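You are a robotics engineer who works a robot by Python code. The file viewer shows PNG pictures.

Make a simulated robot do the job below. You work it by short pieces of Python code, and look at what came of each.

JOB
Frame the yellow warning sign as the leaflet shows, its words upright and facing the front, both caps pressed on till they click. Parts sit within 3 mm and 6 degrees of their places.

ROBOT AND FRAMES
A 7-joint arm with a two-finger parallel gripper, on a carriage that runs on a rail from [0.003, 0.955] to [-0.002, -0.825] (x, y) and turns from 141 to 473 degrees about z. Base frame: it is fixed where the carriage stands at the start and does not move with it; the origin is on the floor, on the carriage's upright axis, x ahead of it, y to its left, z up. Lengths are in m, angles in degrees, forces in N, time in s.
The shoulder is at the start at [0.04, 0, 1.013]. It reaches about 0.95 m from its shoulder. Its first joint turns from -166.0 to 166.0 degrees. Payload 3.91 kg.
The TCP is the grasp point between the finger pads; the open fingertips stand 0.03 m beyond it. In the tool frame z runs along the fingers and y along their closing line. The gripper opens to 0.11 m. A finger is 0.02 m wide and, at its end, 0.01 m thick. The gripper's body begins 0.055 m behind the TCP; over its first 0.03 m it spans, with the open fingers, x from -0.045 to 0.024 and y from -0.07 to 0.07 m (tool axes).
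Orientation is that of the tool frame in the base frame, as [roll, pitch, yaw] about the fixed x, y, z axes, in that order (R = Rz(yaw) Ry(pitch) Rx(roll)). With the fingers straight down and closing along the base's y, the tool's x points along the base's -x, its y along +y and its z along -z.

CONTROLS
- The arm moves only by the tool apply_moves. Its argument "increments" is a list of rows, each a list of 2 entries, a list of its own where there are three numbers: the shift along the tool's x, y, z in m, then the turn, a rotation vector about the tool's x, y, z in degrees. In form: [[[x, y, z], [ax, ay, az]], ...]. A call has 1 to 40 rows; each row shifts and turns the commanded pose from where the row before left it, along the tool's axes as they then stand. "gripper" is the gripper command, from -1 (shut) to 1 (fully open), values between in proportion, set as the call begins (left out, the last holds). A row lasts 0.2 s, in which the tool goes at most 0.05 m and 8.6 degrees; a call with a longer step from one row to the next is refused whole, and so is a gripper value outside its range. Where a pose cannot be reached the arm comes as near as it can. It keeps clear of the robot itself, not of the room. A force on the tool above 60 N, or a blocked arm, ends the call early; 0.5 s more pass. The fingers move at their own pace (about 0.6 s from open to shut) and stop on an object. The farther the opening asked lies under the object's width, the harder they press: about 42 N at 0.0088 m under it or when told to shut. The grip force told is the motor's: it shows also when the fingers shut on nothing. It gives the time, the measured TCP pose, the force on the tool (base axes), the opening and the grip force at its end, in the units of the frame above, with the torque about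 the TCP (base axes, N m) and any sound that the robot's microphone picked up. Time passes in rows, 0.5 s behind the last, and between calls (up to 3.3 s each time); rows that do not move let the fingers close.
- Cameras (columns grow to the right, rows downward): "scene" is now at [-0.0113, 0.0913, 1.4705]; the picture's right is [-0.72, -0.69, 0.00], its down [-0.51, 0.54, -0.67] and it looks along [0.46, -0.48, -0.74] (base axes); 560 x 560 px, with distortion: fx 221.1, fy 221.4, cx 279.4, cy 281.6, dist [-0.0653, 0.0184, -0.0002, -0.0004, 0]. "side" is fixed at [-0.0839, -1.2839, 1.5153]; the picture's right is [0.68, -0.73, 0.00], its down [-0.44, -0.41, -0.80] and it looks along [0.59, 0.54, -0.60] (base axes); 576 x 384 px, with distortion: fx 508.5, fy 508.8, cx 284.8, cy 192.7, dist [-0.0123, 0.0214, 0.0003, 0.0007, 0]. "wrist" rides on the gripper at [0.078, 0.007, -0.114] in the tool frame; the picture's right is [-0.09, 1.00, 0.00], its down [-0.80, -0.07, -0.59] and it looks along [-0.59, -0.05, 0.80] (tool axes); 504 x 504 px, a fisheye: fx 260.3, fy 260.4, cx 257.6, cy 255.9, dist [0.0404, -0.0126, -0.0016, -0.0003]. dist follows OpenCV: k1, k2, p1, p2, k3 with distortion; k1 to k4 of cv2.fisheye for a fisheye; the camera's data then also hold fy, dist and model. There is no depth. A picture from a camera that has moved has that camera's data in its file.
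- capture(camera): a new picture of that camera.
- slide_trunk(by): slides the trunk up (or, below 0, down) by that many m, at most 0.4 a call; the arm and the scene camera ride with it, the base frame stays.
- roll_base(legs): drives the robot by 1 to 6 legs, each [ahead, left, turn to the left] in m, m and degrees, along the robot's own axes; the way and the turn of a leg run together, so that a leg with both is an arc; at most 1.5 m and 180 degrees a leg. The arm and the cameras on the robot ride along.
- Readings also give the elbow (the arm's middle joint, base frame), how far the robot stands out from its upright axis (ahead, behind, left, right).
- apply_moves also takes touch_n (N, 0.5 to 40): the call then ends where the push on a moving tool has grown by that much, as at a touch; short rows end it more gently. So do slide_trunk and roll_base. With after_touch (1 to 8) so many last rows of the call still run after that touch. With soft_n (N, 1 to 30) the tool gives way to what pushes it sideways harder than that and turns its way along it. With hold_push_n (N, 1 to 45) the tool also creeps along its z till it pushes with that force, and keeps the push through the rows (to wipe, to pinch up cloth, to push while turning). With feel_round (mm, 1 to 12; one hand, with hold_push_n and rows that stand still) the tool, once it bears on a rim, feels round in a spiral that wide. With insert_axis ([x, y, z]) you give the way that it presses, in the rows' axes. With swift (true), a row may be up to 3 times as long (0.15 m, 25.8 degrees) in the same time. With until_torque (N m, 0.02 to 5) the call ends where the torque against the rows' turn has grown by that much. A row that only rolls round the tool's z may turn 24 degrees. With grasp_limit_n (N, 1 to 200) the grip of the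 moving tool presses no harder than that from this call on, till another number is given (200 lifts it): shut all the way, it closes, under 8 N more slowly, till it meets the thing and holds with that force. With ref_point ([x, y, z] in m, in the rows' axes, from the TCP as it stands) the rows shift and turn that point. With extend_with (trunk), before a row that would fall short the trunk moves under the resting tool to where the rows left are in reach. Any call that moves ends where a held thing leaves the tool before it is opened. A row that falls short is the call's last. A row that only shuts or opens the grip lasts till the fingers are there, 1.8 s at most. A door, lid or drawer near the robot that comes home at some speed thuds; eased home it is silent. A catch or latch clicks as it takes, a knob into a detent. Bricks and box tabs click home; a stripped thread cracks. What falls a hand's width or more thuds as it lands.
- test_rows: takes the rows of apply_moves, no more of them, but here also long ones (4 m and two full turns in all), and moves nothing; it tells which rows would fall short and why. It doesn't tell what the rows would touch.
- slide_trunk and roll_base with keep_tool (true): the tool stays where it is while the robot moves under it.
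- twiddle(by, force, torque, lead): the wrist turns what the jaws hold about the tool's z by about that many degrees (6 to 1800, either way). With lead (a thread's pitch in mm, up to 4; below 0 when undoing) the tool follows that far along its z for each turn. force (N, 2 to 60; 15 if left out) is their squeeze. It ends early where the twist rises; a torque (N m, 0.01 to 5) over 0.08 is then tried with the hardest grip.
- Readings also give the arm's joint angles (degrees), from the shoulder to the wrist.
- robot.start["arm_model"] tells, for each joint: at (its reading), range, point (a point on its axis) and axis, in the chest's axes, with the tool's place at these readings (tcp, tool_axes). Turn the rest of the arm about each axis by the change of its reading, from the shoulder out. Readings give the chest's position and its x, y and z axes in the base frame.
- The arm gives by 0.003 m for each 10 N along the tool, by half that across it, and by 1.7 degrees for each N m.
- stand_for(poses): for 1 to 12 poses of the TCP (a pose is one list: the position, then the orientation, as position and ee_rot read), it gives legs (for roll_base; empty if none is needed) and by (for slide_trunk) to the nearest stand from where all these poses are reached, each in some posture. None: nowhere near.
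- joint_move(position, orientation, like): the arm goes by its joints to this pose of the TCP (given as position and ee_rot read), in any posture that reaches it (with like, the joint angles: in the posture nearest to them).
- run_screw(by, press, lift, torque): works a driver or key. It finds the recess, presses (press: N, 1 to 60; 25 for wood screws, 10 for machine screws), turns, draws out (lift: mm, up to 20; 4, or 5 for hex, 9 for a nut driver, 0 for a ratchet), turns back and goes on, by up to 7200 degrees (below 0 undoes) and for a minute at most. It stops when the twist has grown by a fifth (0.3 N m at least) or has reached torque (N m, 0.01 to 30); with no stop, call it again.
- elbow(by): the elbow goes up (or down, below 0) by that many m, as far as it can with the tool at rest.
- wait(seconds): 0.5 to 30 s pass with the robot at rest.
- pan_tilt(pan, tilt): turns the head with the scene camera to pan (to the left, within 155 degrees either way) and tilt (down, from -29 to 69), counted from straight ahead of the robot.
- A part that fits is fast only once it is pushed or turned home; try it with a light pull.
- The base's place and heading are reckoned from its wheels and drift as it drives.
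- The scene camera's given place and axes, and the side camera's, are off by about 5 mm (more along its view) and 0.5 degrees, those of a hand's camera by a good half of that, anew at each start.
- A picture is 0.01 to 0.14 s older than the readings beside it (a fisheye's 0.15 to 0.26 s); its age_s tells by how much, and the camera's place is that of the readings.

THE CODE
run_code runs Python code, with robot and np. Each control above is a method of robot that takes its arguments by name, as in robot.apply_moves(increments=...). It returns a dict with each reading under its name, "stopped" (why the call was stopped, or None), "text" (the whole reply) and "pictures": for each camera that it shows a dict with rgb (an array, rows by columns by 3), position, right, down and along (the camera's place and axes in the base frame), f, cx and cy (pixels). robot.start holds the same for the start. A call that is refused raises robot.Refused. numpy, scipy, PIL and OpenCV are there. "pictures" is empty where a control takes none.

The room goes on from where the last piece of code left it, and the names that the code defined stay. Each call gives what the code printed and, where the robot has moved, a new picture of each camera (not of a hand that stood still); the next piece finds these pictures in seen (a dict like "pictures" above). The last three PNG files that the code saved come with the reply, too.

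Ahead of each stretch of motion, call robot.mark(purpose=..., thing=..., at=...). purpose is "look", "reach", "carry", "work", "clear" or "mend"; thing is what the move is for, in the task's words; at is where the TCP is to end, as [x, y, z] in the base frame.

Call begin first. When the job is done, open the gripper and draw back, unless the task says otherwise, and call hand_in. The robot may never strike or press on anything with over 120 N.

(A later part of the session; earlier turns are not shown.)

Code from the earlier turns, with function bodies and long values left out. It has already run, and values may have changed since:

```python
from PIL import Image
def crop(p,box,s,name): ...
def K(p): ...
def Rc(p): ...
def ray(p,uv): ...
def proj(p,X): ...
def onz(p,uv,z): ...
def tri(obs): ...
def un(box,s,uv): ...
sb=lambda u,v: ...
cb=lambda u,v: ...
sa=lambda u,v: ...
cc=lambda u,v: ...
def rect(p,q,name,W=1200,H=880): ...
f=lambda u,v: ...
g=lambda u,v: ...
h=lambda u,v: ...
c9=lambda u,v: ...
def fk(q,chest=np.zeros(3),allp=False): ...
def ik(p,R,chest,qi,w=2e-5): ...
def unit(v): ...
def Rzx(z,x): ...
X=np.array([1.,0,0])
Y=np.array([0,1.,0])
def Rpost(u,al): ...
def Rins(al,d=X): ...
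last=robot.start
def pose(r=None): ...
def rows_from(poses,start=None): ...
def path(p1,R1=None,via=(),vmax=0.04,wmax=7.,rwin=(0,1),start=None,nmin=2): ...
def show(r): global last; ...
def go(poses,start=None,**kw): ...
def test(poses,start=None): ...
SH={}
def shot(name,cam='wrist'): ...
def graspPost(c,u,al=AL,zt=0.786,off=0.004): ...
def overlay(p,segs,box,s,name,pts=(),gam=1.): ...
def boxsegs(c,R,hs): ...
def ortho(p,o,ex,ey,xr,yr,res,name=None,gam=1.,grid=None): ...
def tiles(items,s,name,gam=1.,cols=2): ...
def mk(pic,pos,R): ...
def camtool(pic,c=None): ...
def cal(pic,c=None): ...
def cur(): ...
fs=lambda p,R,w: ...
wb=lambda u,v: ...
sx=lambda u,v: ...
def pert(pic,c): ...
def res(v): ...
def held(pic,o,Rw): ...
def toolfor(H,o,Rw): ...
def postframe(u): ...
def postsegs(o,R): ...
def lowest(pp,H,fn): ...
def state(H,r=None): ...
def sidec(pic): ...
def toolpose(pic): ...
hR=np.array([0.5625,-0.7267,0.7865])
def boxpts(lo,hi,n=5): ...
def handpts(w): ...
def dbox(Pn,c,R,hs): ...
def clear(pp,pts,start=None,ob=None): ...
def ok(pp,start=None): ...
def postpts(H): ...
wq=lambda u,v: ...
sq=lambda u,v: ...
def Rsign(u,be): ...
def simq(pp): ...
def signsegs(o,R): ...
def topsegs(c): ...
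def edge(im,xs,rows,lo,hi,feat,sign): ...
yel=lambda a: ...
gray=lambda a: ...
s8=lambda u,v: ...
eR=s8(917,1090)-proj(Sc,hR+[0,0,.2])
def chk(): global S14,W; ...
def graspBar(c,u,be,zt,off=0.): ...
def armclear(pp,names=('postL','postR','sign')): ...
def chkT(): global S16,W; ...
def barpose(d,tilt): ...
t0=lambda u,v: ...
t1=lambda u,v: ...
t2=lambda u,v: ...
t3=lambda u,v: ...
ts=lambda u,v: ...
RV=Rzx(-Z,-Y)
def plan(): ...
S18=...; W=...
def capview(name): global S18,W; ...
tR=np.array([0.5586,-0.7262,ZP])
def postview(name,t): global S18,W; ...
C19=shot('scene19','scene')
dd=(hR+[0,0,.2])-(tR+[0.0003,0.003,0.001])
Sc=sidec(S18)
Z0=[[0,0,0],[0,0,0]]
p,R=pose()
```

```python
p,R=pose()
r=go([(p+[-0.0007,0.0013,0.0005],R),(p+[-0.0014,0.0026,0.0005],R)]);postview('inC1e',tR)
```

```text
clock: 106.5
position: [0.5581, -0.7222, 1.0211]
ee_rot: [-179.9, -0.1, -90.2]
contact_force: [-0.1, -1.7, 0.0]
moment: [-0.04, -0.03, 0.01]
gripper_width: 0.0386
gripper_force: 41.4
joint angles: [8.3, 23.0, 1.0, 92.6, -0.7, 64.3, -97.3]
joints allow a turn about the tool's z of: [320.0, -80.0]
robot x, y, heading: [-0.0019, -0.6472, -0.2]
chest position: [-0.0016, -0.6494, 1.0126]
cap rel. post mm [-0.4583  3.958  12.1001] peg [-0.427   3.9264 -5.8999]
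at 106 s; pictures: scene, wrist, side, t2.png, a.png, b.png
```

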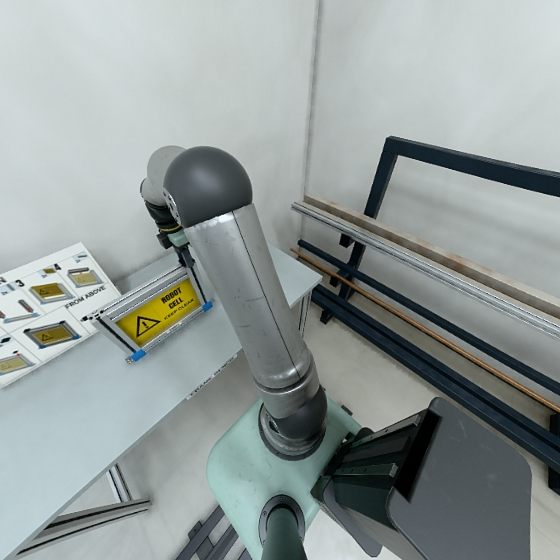

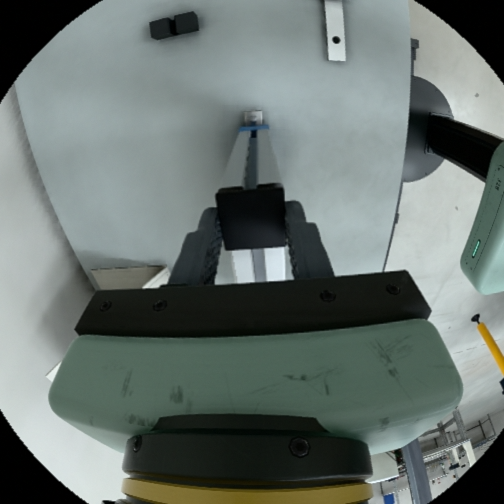

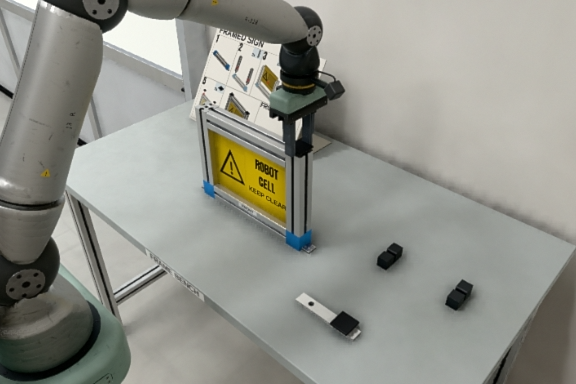

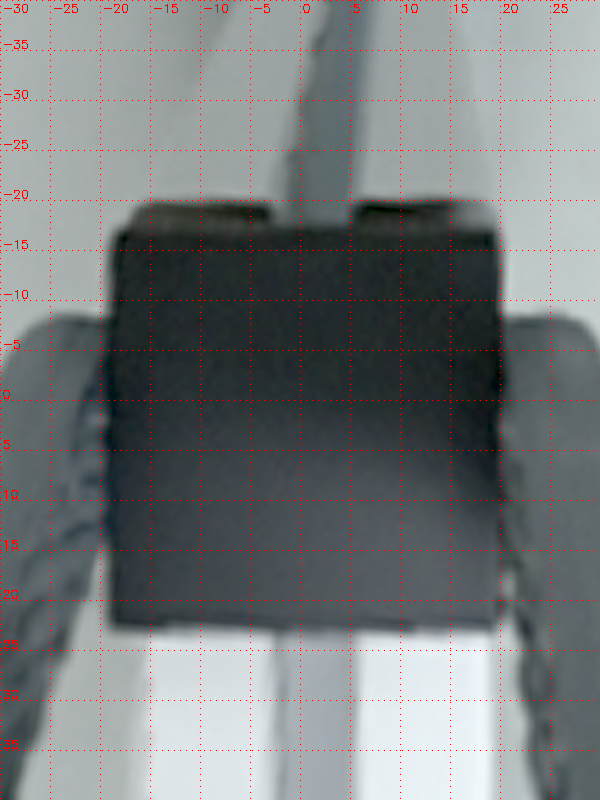

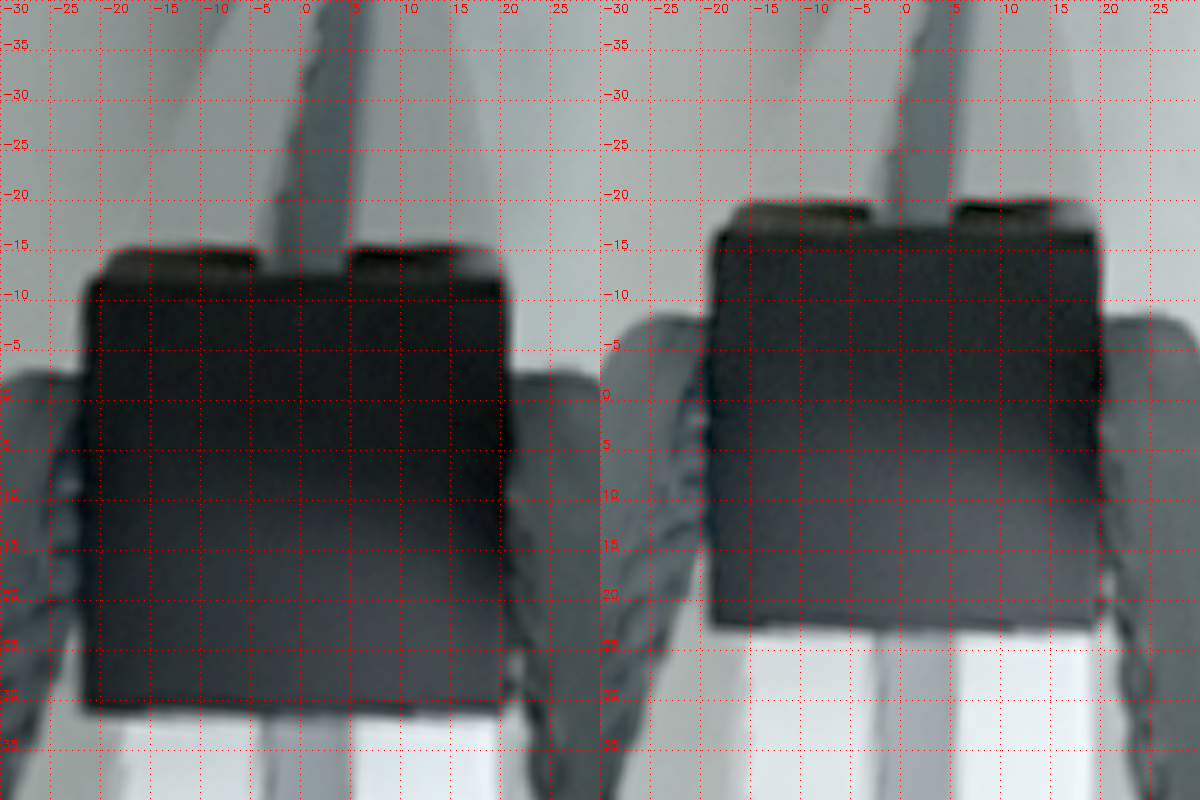

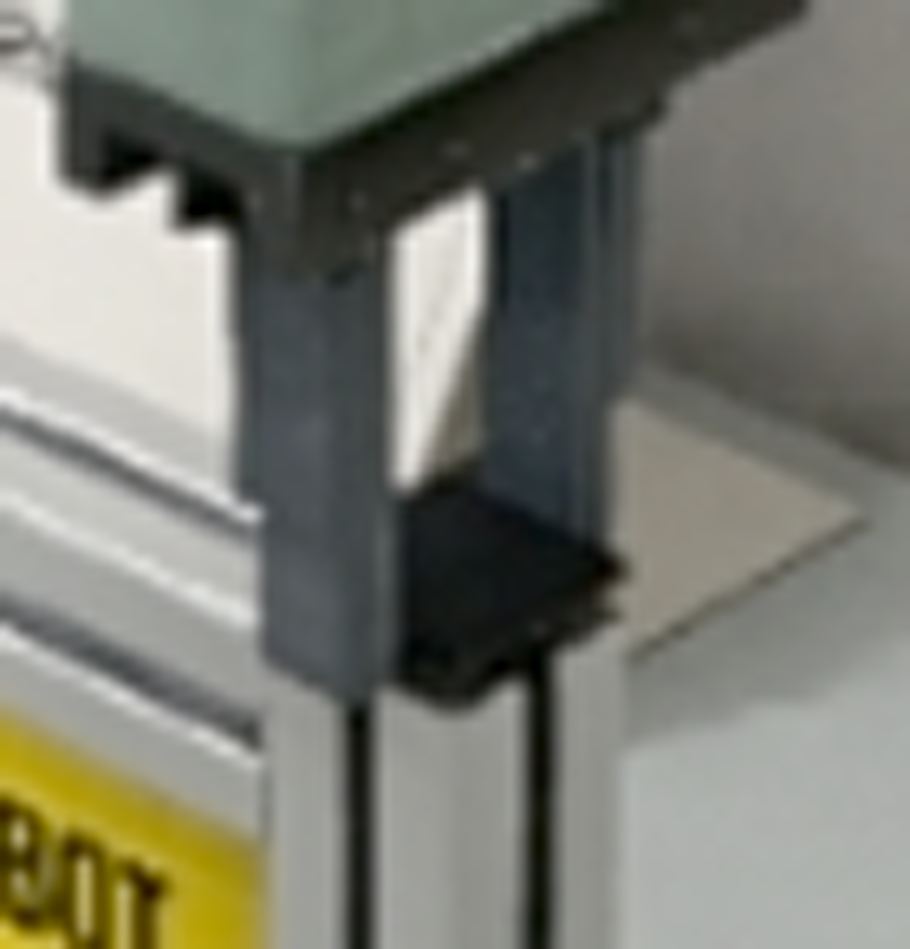

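```python
p,R=pose()
robot.mark(purpose='work',thing='first cap',at=(p-[0,0,.007]).tolist())
r=go([(p+[0.0004,-0.0007,-0.0005],R)]*10,hold_push_n=40);postview('inC1f',tR)
```

```text
clock: 108.7
position: [0.5579, -0.7235, 1.0212]
ee_rot: [-179.9, -0.3, -90.1]
contact_force: [0.1, -3.5, 37.5]
mean force: [-1.37, -3.16, 35.87]
moment: [-0.03, 0.43, 0.01]
gripper_width: 0.0386
gripper_force: 41.1
joint angles: [8.4, 23.4, 1.0, 92.3, -0.8, 64.2, -97.3]
joints allow a turn about the tool's z of: [320.0, -120.0]
robot x, y, heading: [-0.0019, -0.6472, -0.2]
chest position: [-0.0024, -0.6493, 1.0122]
cap rel. post mm [-0.6583  2.5743 12.2004] peg [-0.6271  2.48   -5.7994]
at 109 s; pictures: scene, wrist, side, t2.png, a.png, b.png
```

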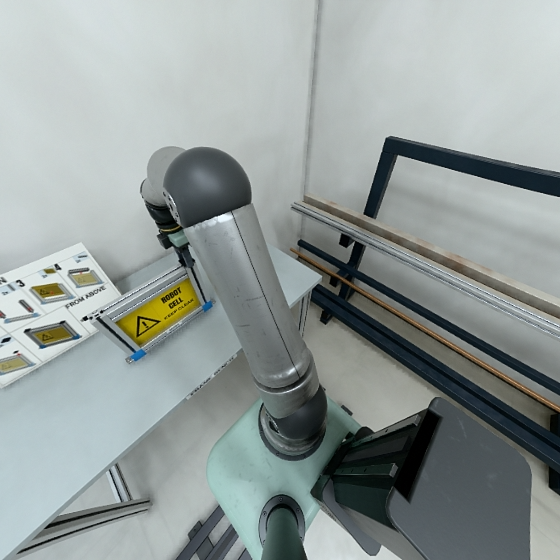

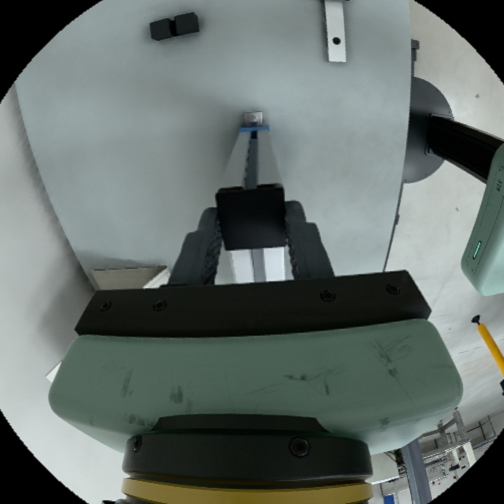

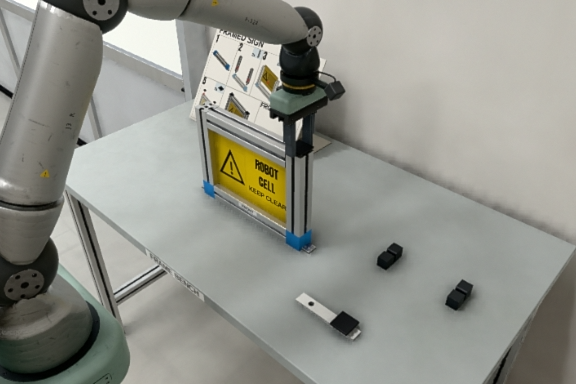

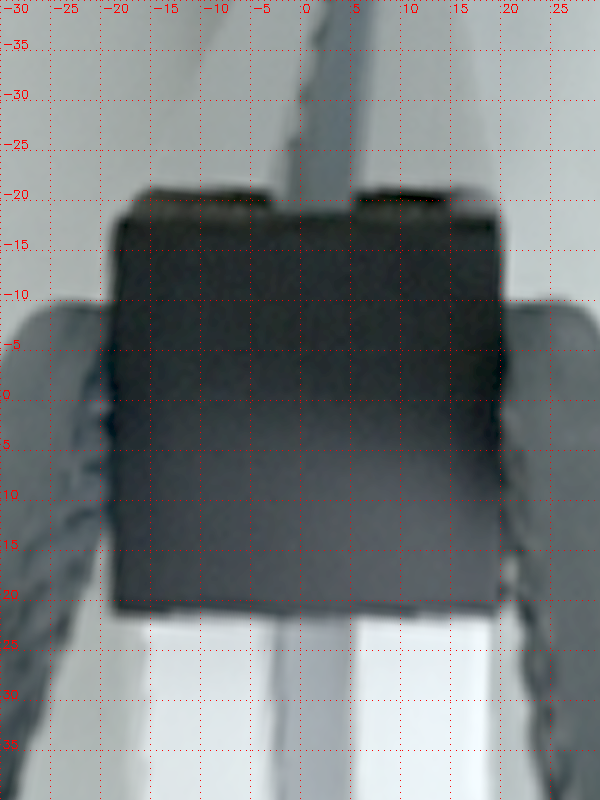

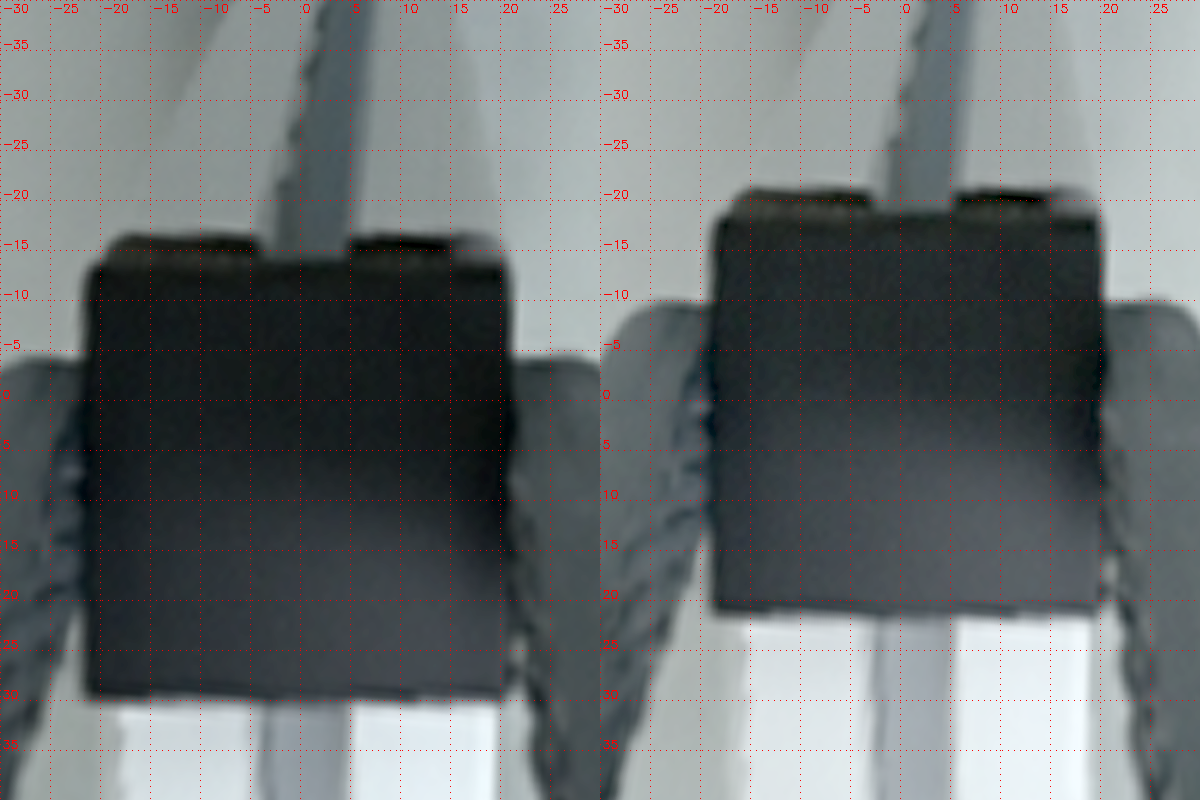

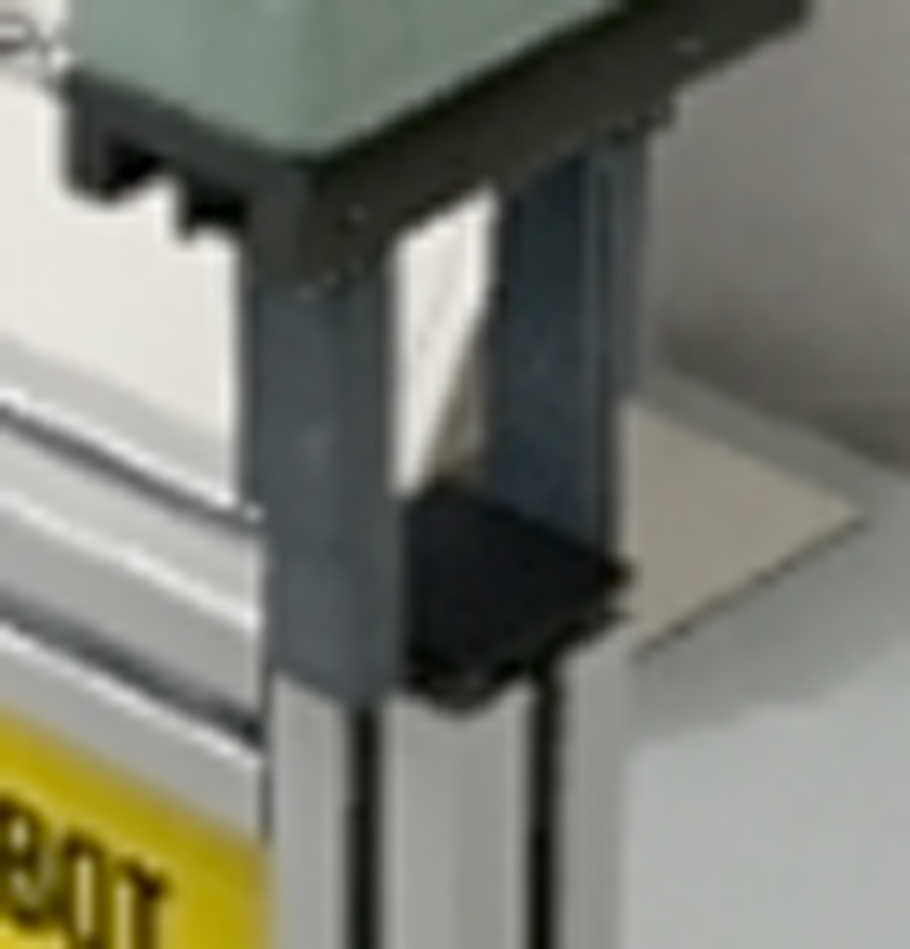

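```python
p,R=pose()
robot.mark(purpose='clear',thing='first cap',at=(p+[0,0,.014]).tolist())
r=go([(p+[0,0,z],R) for z in (0.004,0.008,0.0115)])
if abs(last['contact_force'][2])<5:
    r=show(robot.apply_moves(increments=[Z0],gripper=-0.1))
postview('relC1',tR)
```

```text
clock: 109.5
position: [0.5583, -0.7232, 1.0213]
ee_rot: [-180.0, -0.3, -90.1]
contact_force: [-2.2, -1.6, 13.9]
moment: [-0.07, 0.27, 0.02]
gripper_width: 0.0386
gripper_force: 41.7
joint angles: [8.5, 23.3, 1.2, 92.3, -0.8, 64.4, -97.3]
joints allow a turn about the tool's z of: [320.0, -80.0]
robot x, y, heading: [-0.0019, -0.6472, -0.2]
chest position: [-0.002, -0.6488, 1.0118]
cap rel. post mm [-0.3002  2.8743 12.3003] peg [-0.3004  2.7801 -5.6994]
at 110 s; pictures: scene, wrist, side, t2.png, a.png, b.png
```

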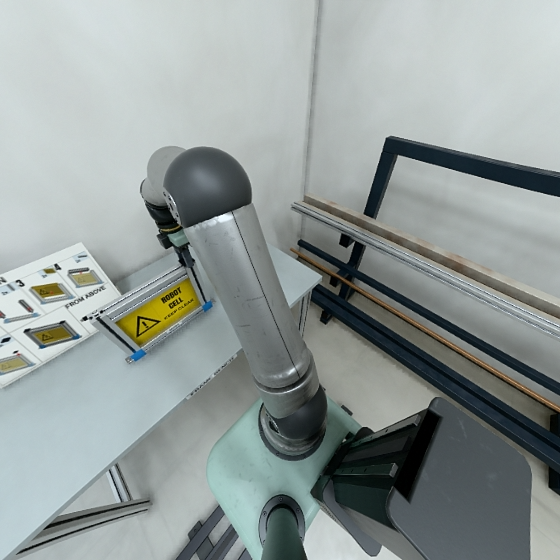

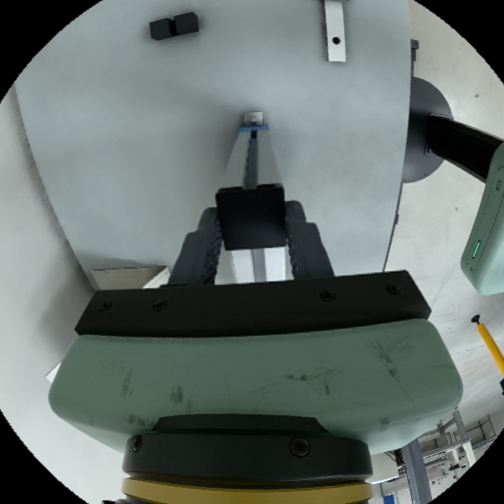

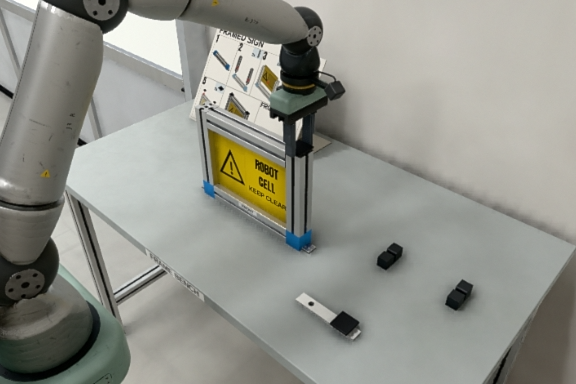

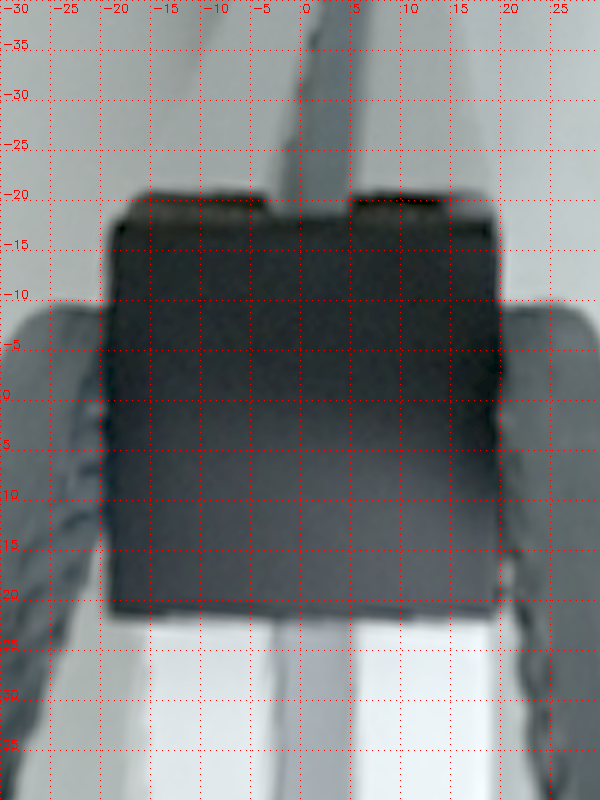

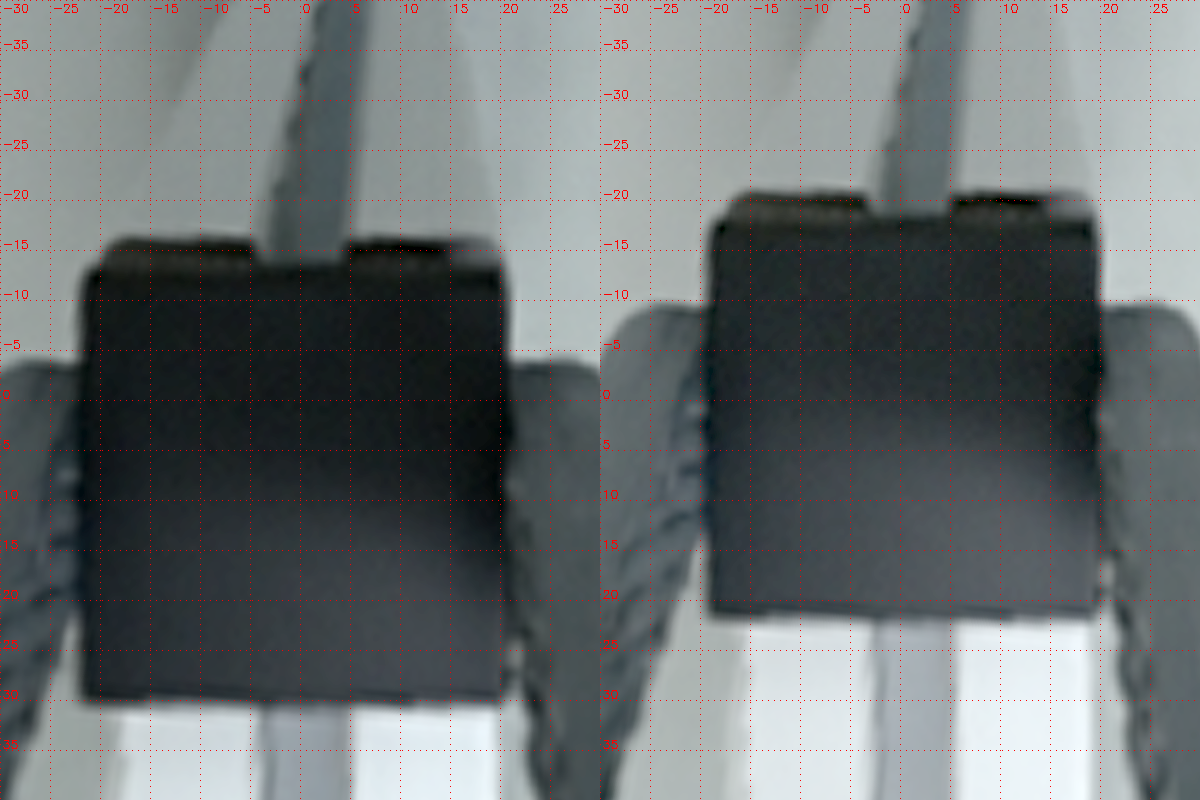

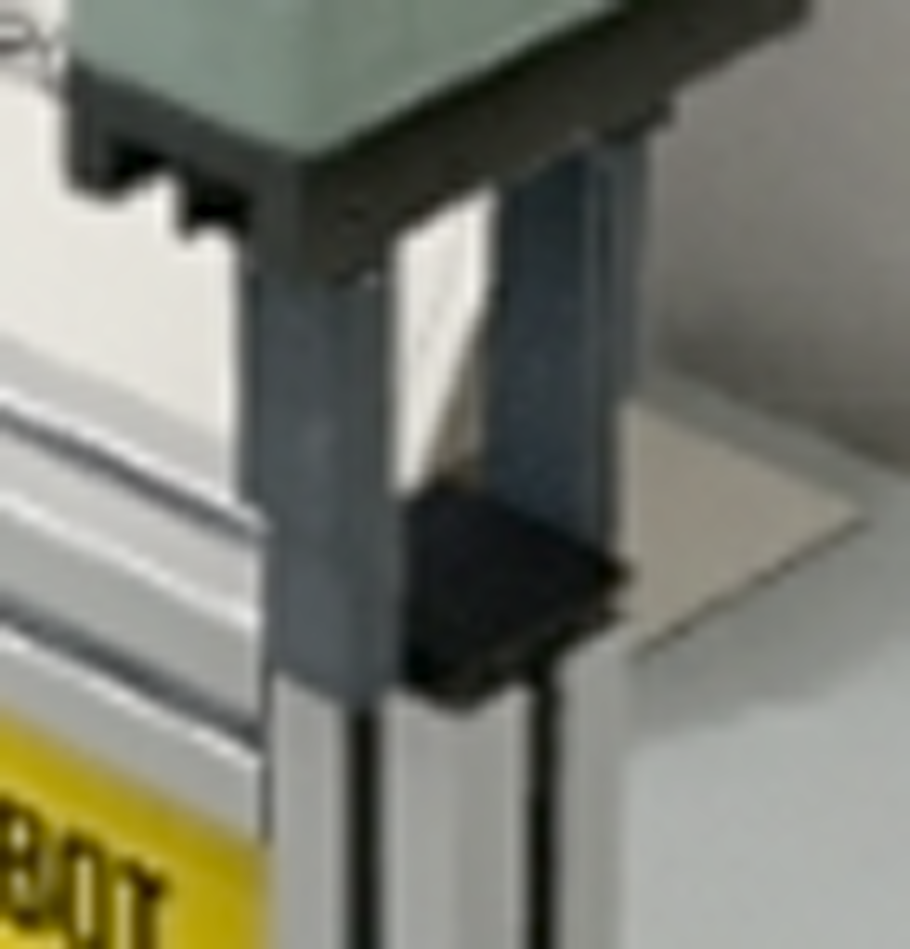

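```python
p,R=pose()
r=go([(p+[0,0,z],R) for z in (0.003,0.006)])
if abs(last['contact_force'][2])<5:
    r=show(robot.apply_moves(increments=[Z0],gripper=-0.1))
postview('relC1',tR)
```

```text
clock: 110.3
position: [0.5599, -0.7232, 1.0201]
ee_rot: [179.9, -0.1, -90.2]
contact_force: [-0.4, -0.5, 0.5]
moment: [-0.06, 0.04, 0.0]
gripper_width: 0.0386
gripper_force: 41.7
joint angles: [8.6, 23.4, 1.2, 92.1, -0.7, 64.6, -97.3]
joints allow a turn about the tool's z of: [320.0, -80.0]
robot x, y, heading: [-0.0019, -0.6472, -0.2]
chest position: [-0.0021, -0.6495, 1.0116]
clock: 111.1
position: [0.5601, -0.7231, 1.0198]
ee_rot: [179.9, -0.1, -90.2]
contact_force: [0.0, 0.5, -0.1]
mean force: [-0.8, -0.66, 1.07]
moment: [-0.03, 0.01, 0.02]
gripper_width: 0.0496
gripper_force: 0.1
joint angles: [8.6, 23.4, 1.2, 92.2, -0.7, 64.5, -97.3]
joints allow a turn about the tool's z of: [320.0, -80.0]
robot x, y, heading: [-0.0019, -0.6472, -0.2]
chest position: [-0.0021, -0.6495, 1.0117]
cap rel. post mm [ 1.458   3.0583 10.8001] peg [ 1.4264  3.027  -7.1999]
at 111 s; pictures: scene, wrist, side, t2.png, a.png, b.png
```

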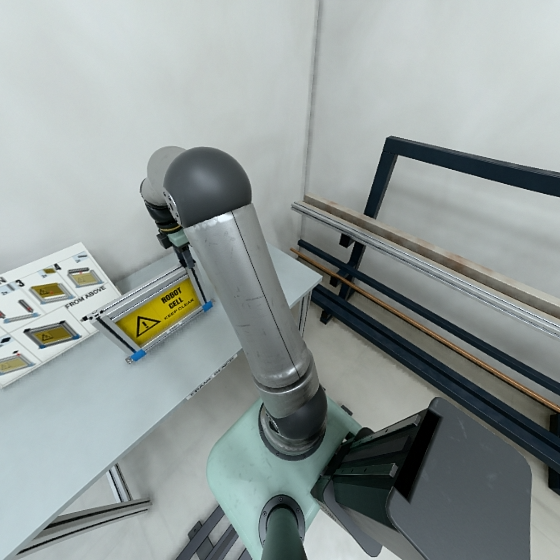

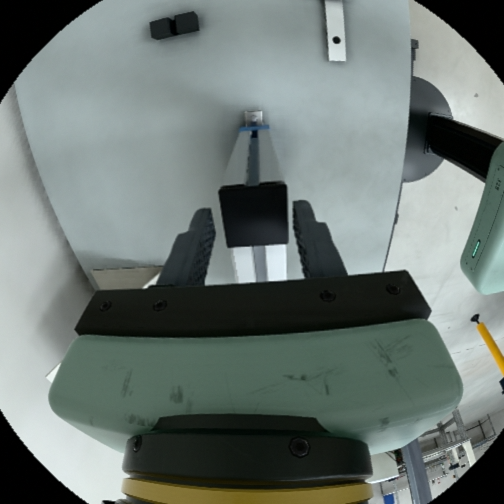

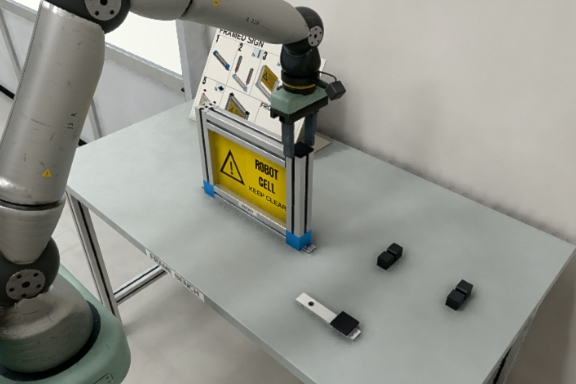

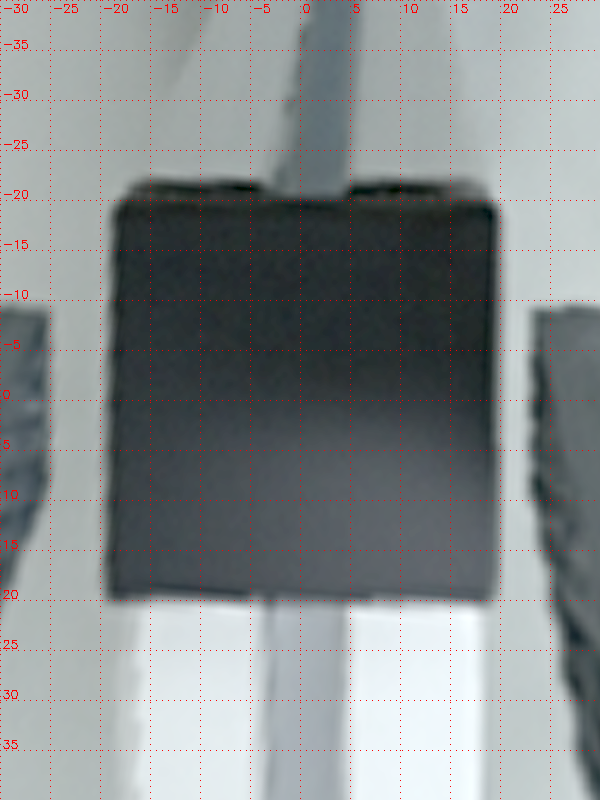

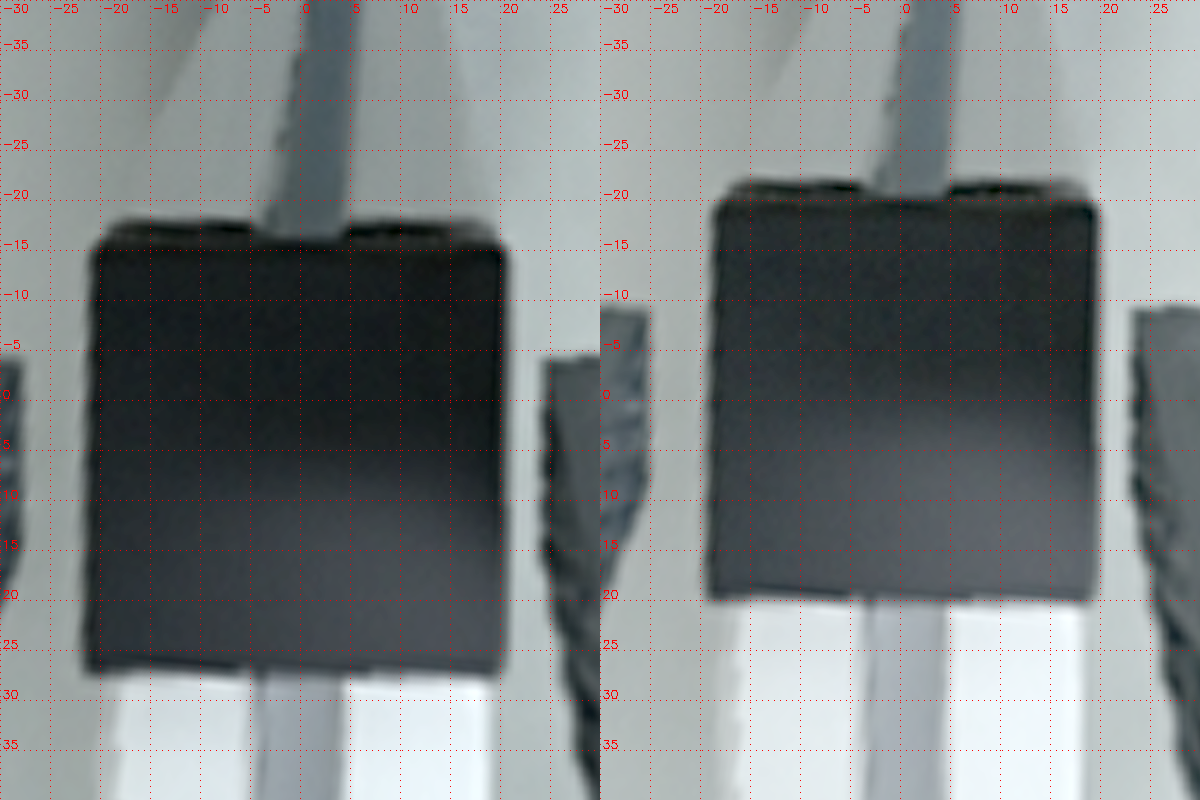

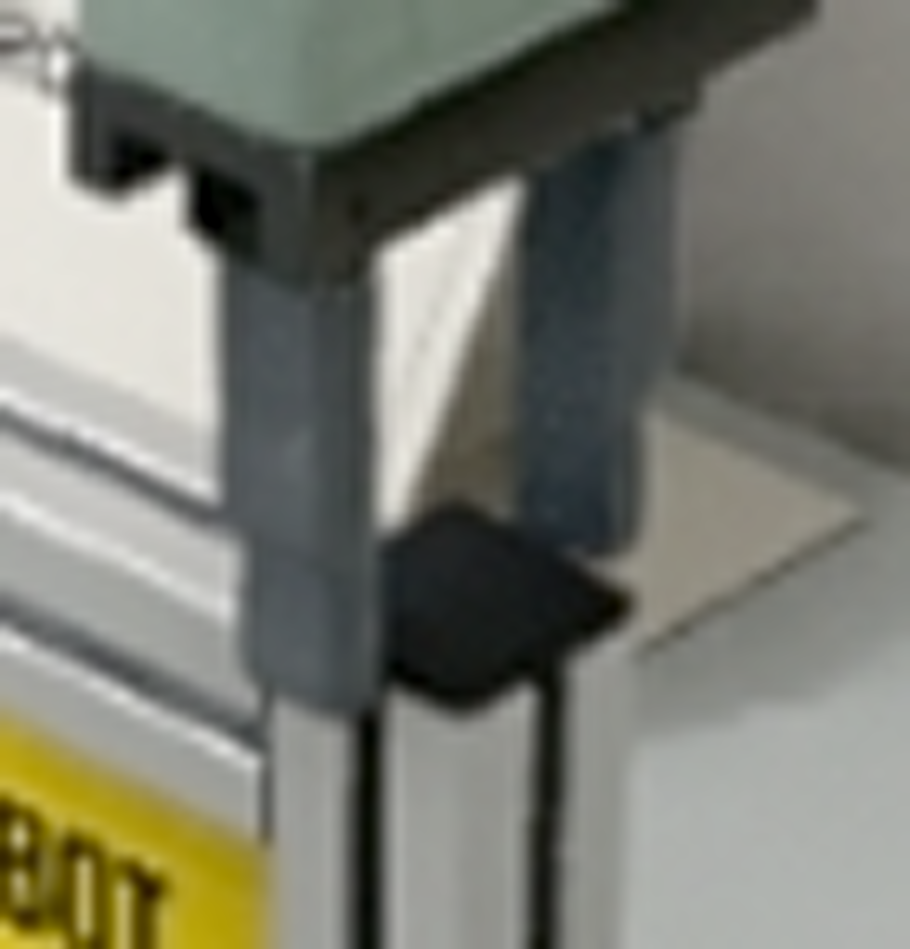

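```python
p,R=pose()
robot.mark(purpose='work',thing='first cap',at=(p+[-0.0015,-0.0008,0.002]).tolist())
r=go(path(p+[-0.0015,-0.0008,0.013],RV,vmax=0.01))
r=show(robot.apply_moves(increments=[Z0],gripper=-1))
postview('prePress1',tR)
r=show(robot.apply_moves(increments=[Z0]*10,hold_push_n=30))
postview('press1',tR)
```

```text
clock: 112.0
position: [0.5594, -0.7232, 1.0337]
ee_rot: [-179.8, 0.1, -89.8]
contact_force: [0.4, 0.2, -0.4]
moment: [-0.02, 0.01, -0.03]
gripper_width: 0.0496
gripper_force: 0.1
joint angles: [8.9, 22.4, 1.4, 91.6, -0.5, 65.8, -98.0]
joints allow a turn about the tool's z of: [320.0, -80.0]
robot x, y, heading: [-0.0019, -0.6472, -0.2]
chest position: [-0.002, -0.6494, 1.0117]
clock: 112.5
position: [0.5593, -0.7233, 1.0339]
ee_rot: [-179.8, 0.1, -89.8]
contact_force: [0.2, 0.5, -0.8]
mean force: [-0.22, -0.19, -0.26]
moment: [-0.04, -0.01, 0.02]
gripper_width: 0.0
gripper_force: 32.9
joint angles: [8.9, 22.4, 1.4, 91.5, -0.5, 65.9, -98.0]
joints allow a turn about the tool's z of: [320.0, -80.0]
robot x, y, heading: [-0.0019, -0.6472, -0.2]
chest position: [-0.0021, -0.6495, 1.0118]
cap rel. post mm [ 0.7836  2.9422 24.9002] peg [0.8464 2.9738 6.9003]
clock: 114.7
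position: [0.5577, -0.7229, 1.0251]
ee_rot: [-179.3, 0.1, -89.8]
contact_force: [-2.4, 0.2, 29.2]
mean force: [-1.52, 0.31, 22.48]
moment: [-0.02, 0.13, 0.01]
gripper_width: 0.0
gripper_force: 32.7
joint angles: [8.9, 22.9, 1.5, 92.3, -0.6, 64.4, -97.9]
joints allow a turn about the tool's z of: [320.0, -80.0]
robot x, y, heading: [-0.0019, -0.6472, -0.2]
chest position: [-0.0028, -0.6478, 1.0114]
heard: snap
cap rel. post mm [-0.6069  3.3429 16.1018] peg [-0.3871  3.3751 -1.8968]
at 115 s; pictures: scene, wrist, side, t2.png, a.png, b.png
```

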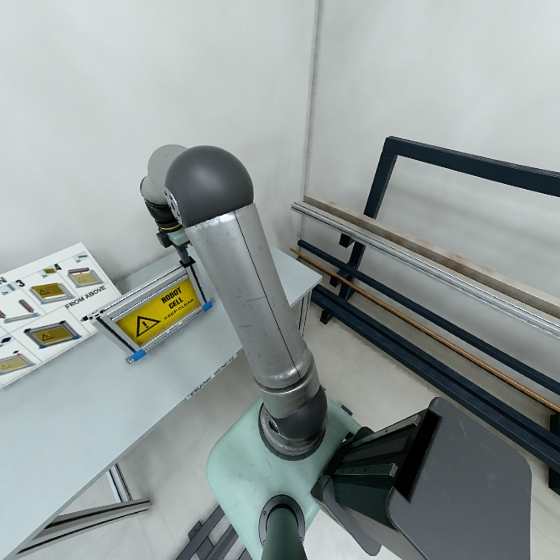

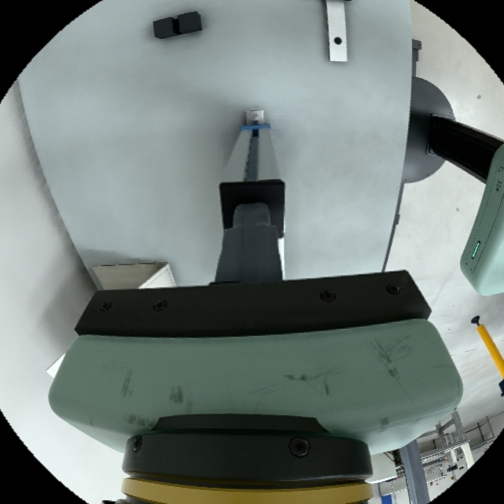

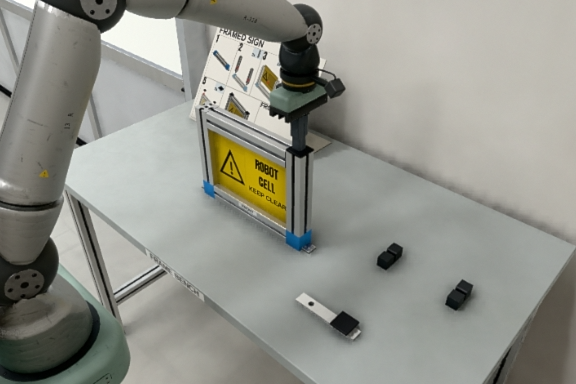

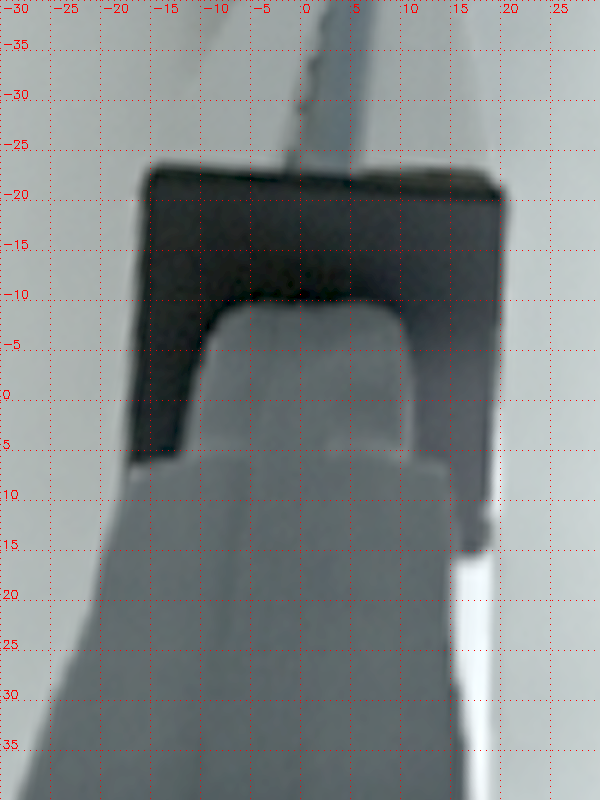

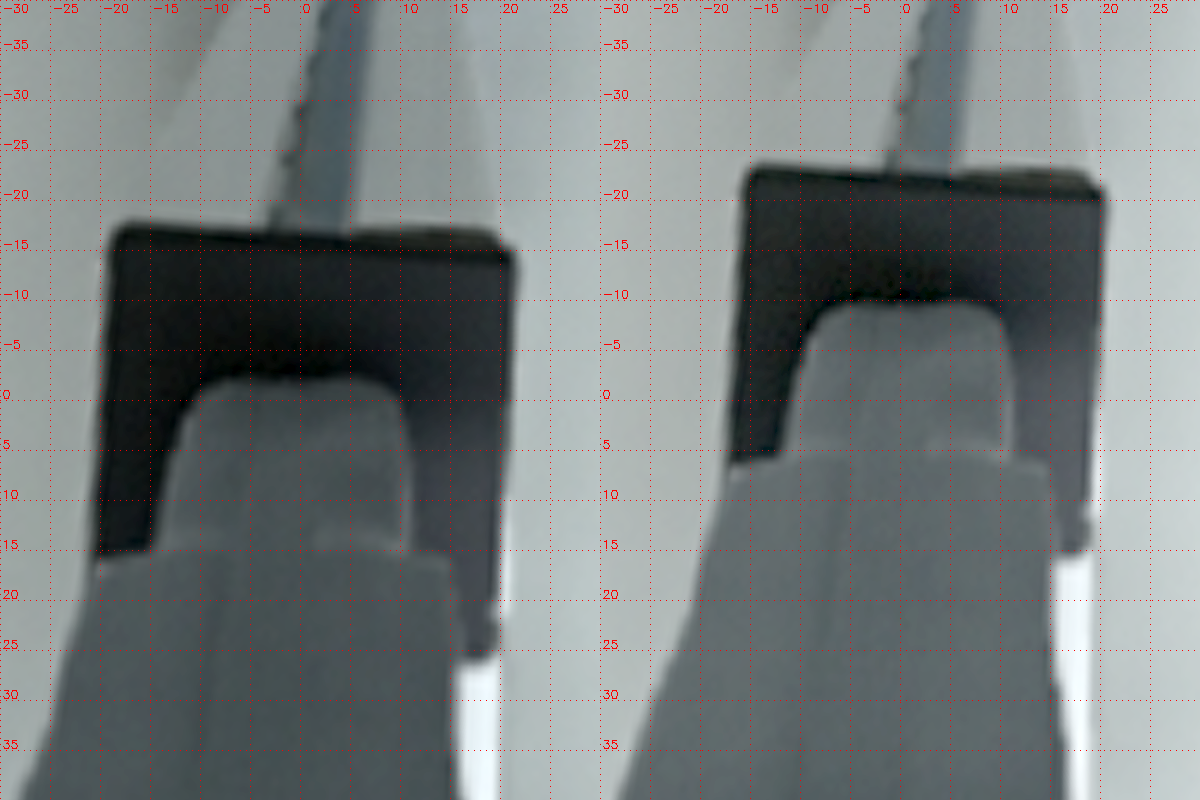

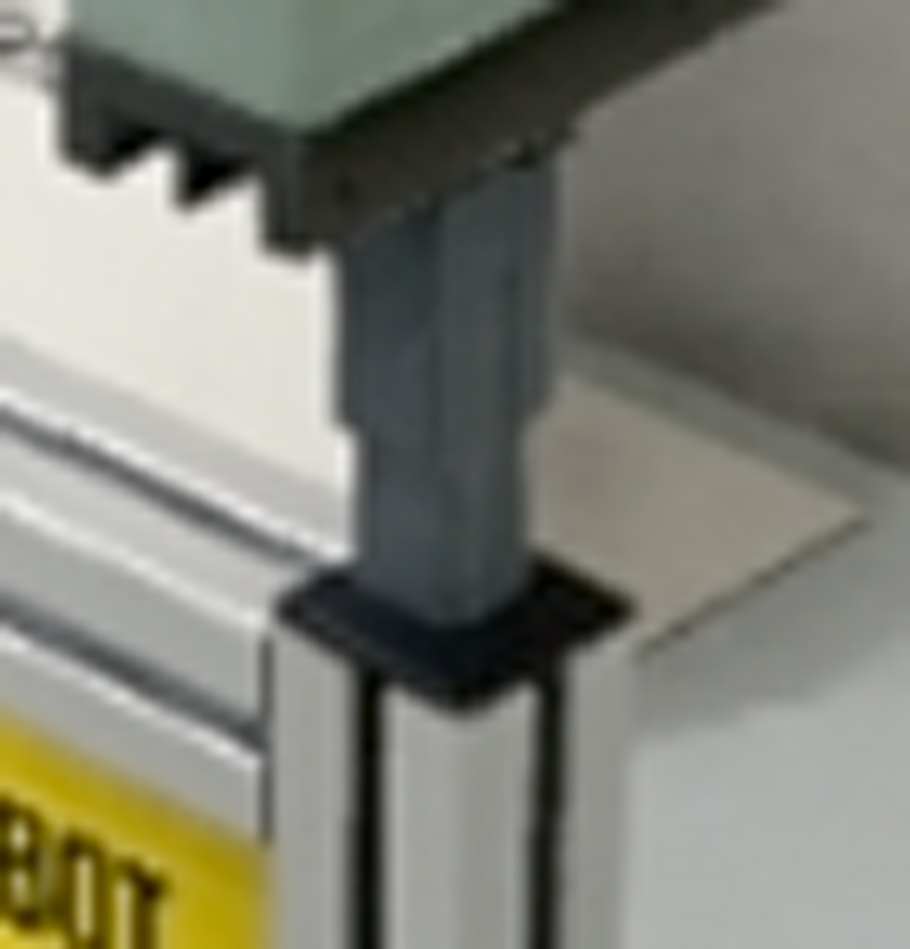

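```python
p,R=pose()
robot.mark(purpose='clear',thing='first cap',at=(p+[0,0,.025]).tolist())
r=go([(p+[0,0,z],R) for z in (0.007,0.016,0.026)])
W=shot('after1')
ims=[]
for k in ('relC1','prePress1','press1','after1'):
    im,xs,ys=ortho(cal(SH[k]),tR+[0,0,.005],-X,Y,(-.03,.03),(-.03,.03),0.0001,'t1.png',grid=0.01,gam=0.7);ims.append(np.array(Image.open('t1.png')))
    print(k,[np.degrees((edge(im,xs,slice(360,400),lo,hi,gray,s)-edge(im,xs,slice(170,210),lo,hi,gray,s))/0.019).round(1) for lo,hi,s in ((-.023,-.017,-1),(.017,.0225,1))])
Image.fromarray(np.vstack([np.hstack(ims[:2]),np.hstack(ims[2:])])).save('a.png')
```

```text
clock: 115.8
position: [0.5575, -0.7223, 1.038]
ee_rot: [-179.8, 0.2, -89.7]
contact_force: [-0.4, -0.3, 0.5]
moment: [-0.01, 0.01, 0.0]
gripper_width: 0.0
gripper_force: 32.8
joint angles: [9.0, 22.3, 1.7, 91.0, -0.6, 66.6, -97.8]
joints allow a turn about the tool's z of: [320.0, -80.0]
robot x, y, heading: [-0.0019, -0.6472, -0.2]
chest position: [-0.0028, -0.6486, 1.0118]
relC1 [np.float64(-1.3), np.float64(0.1)]
prePress1 [np.float64(-3.4), np.float64(-3.9)]
press1 [np.float64(-3.9), np.float64(-3.7)]
after1 [np.float64(-3.3), np.float64(-2.7)]
at 116 s; pictures: scene, wrist, side, t1.png, a.png
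```

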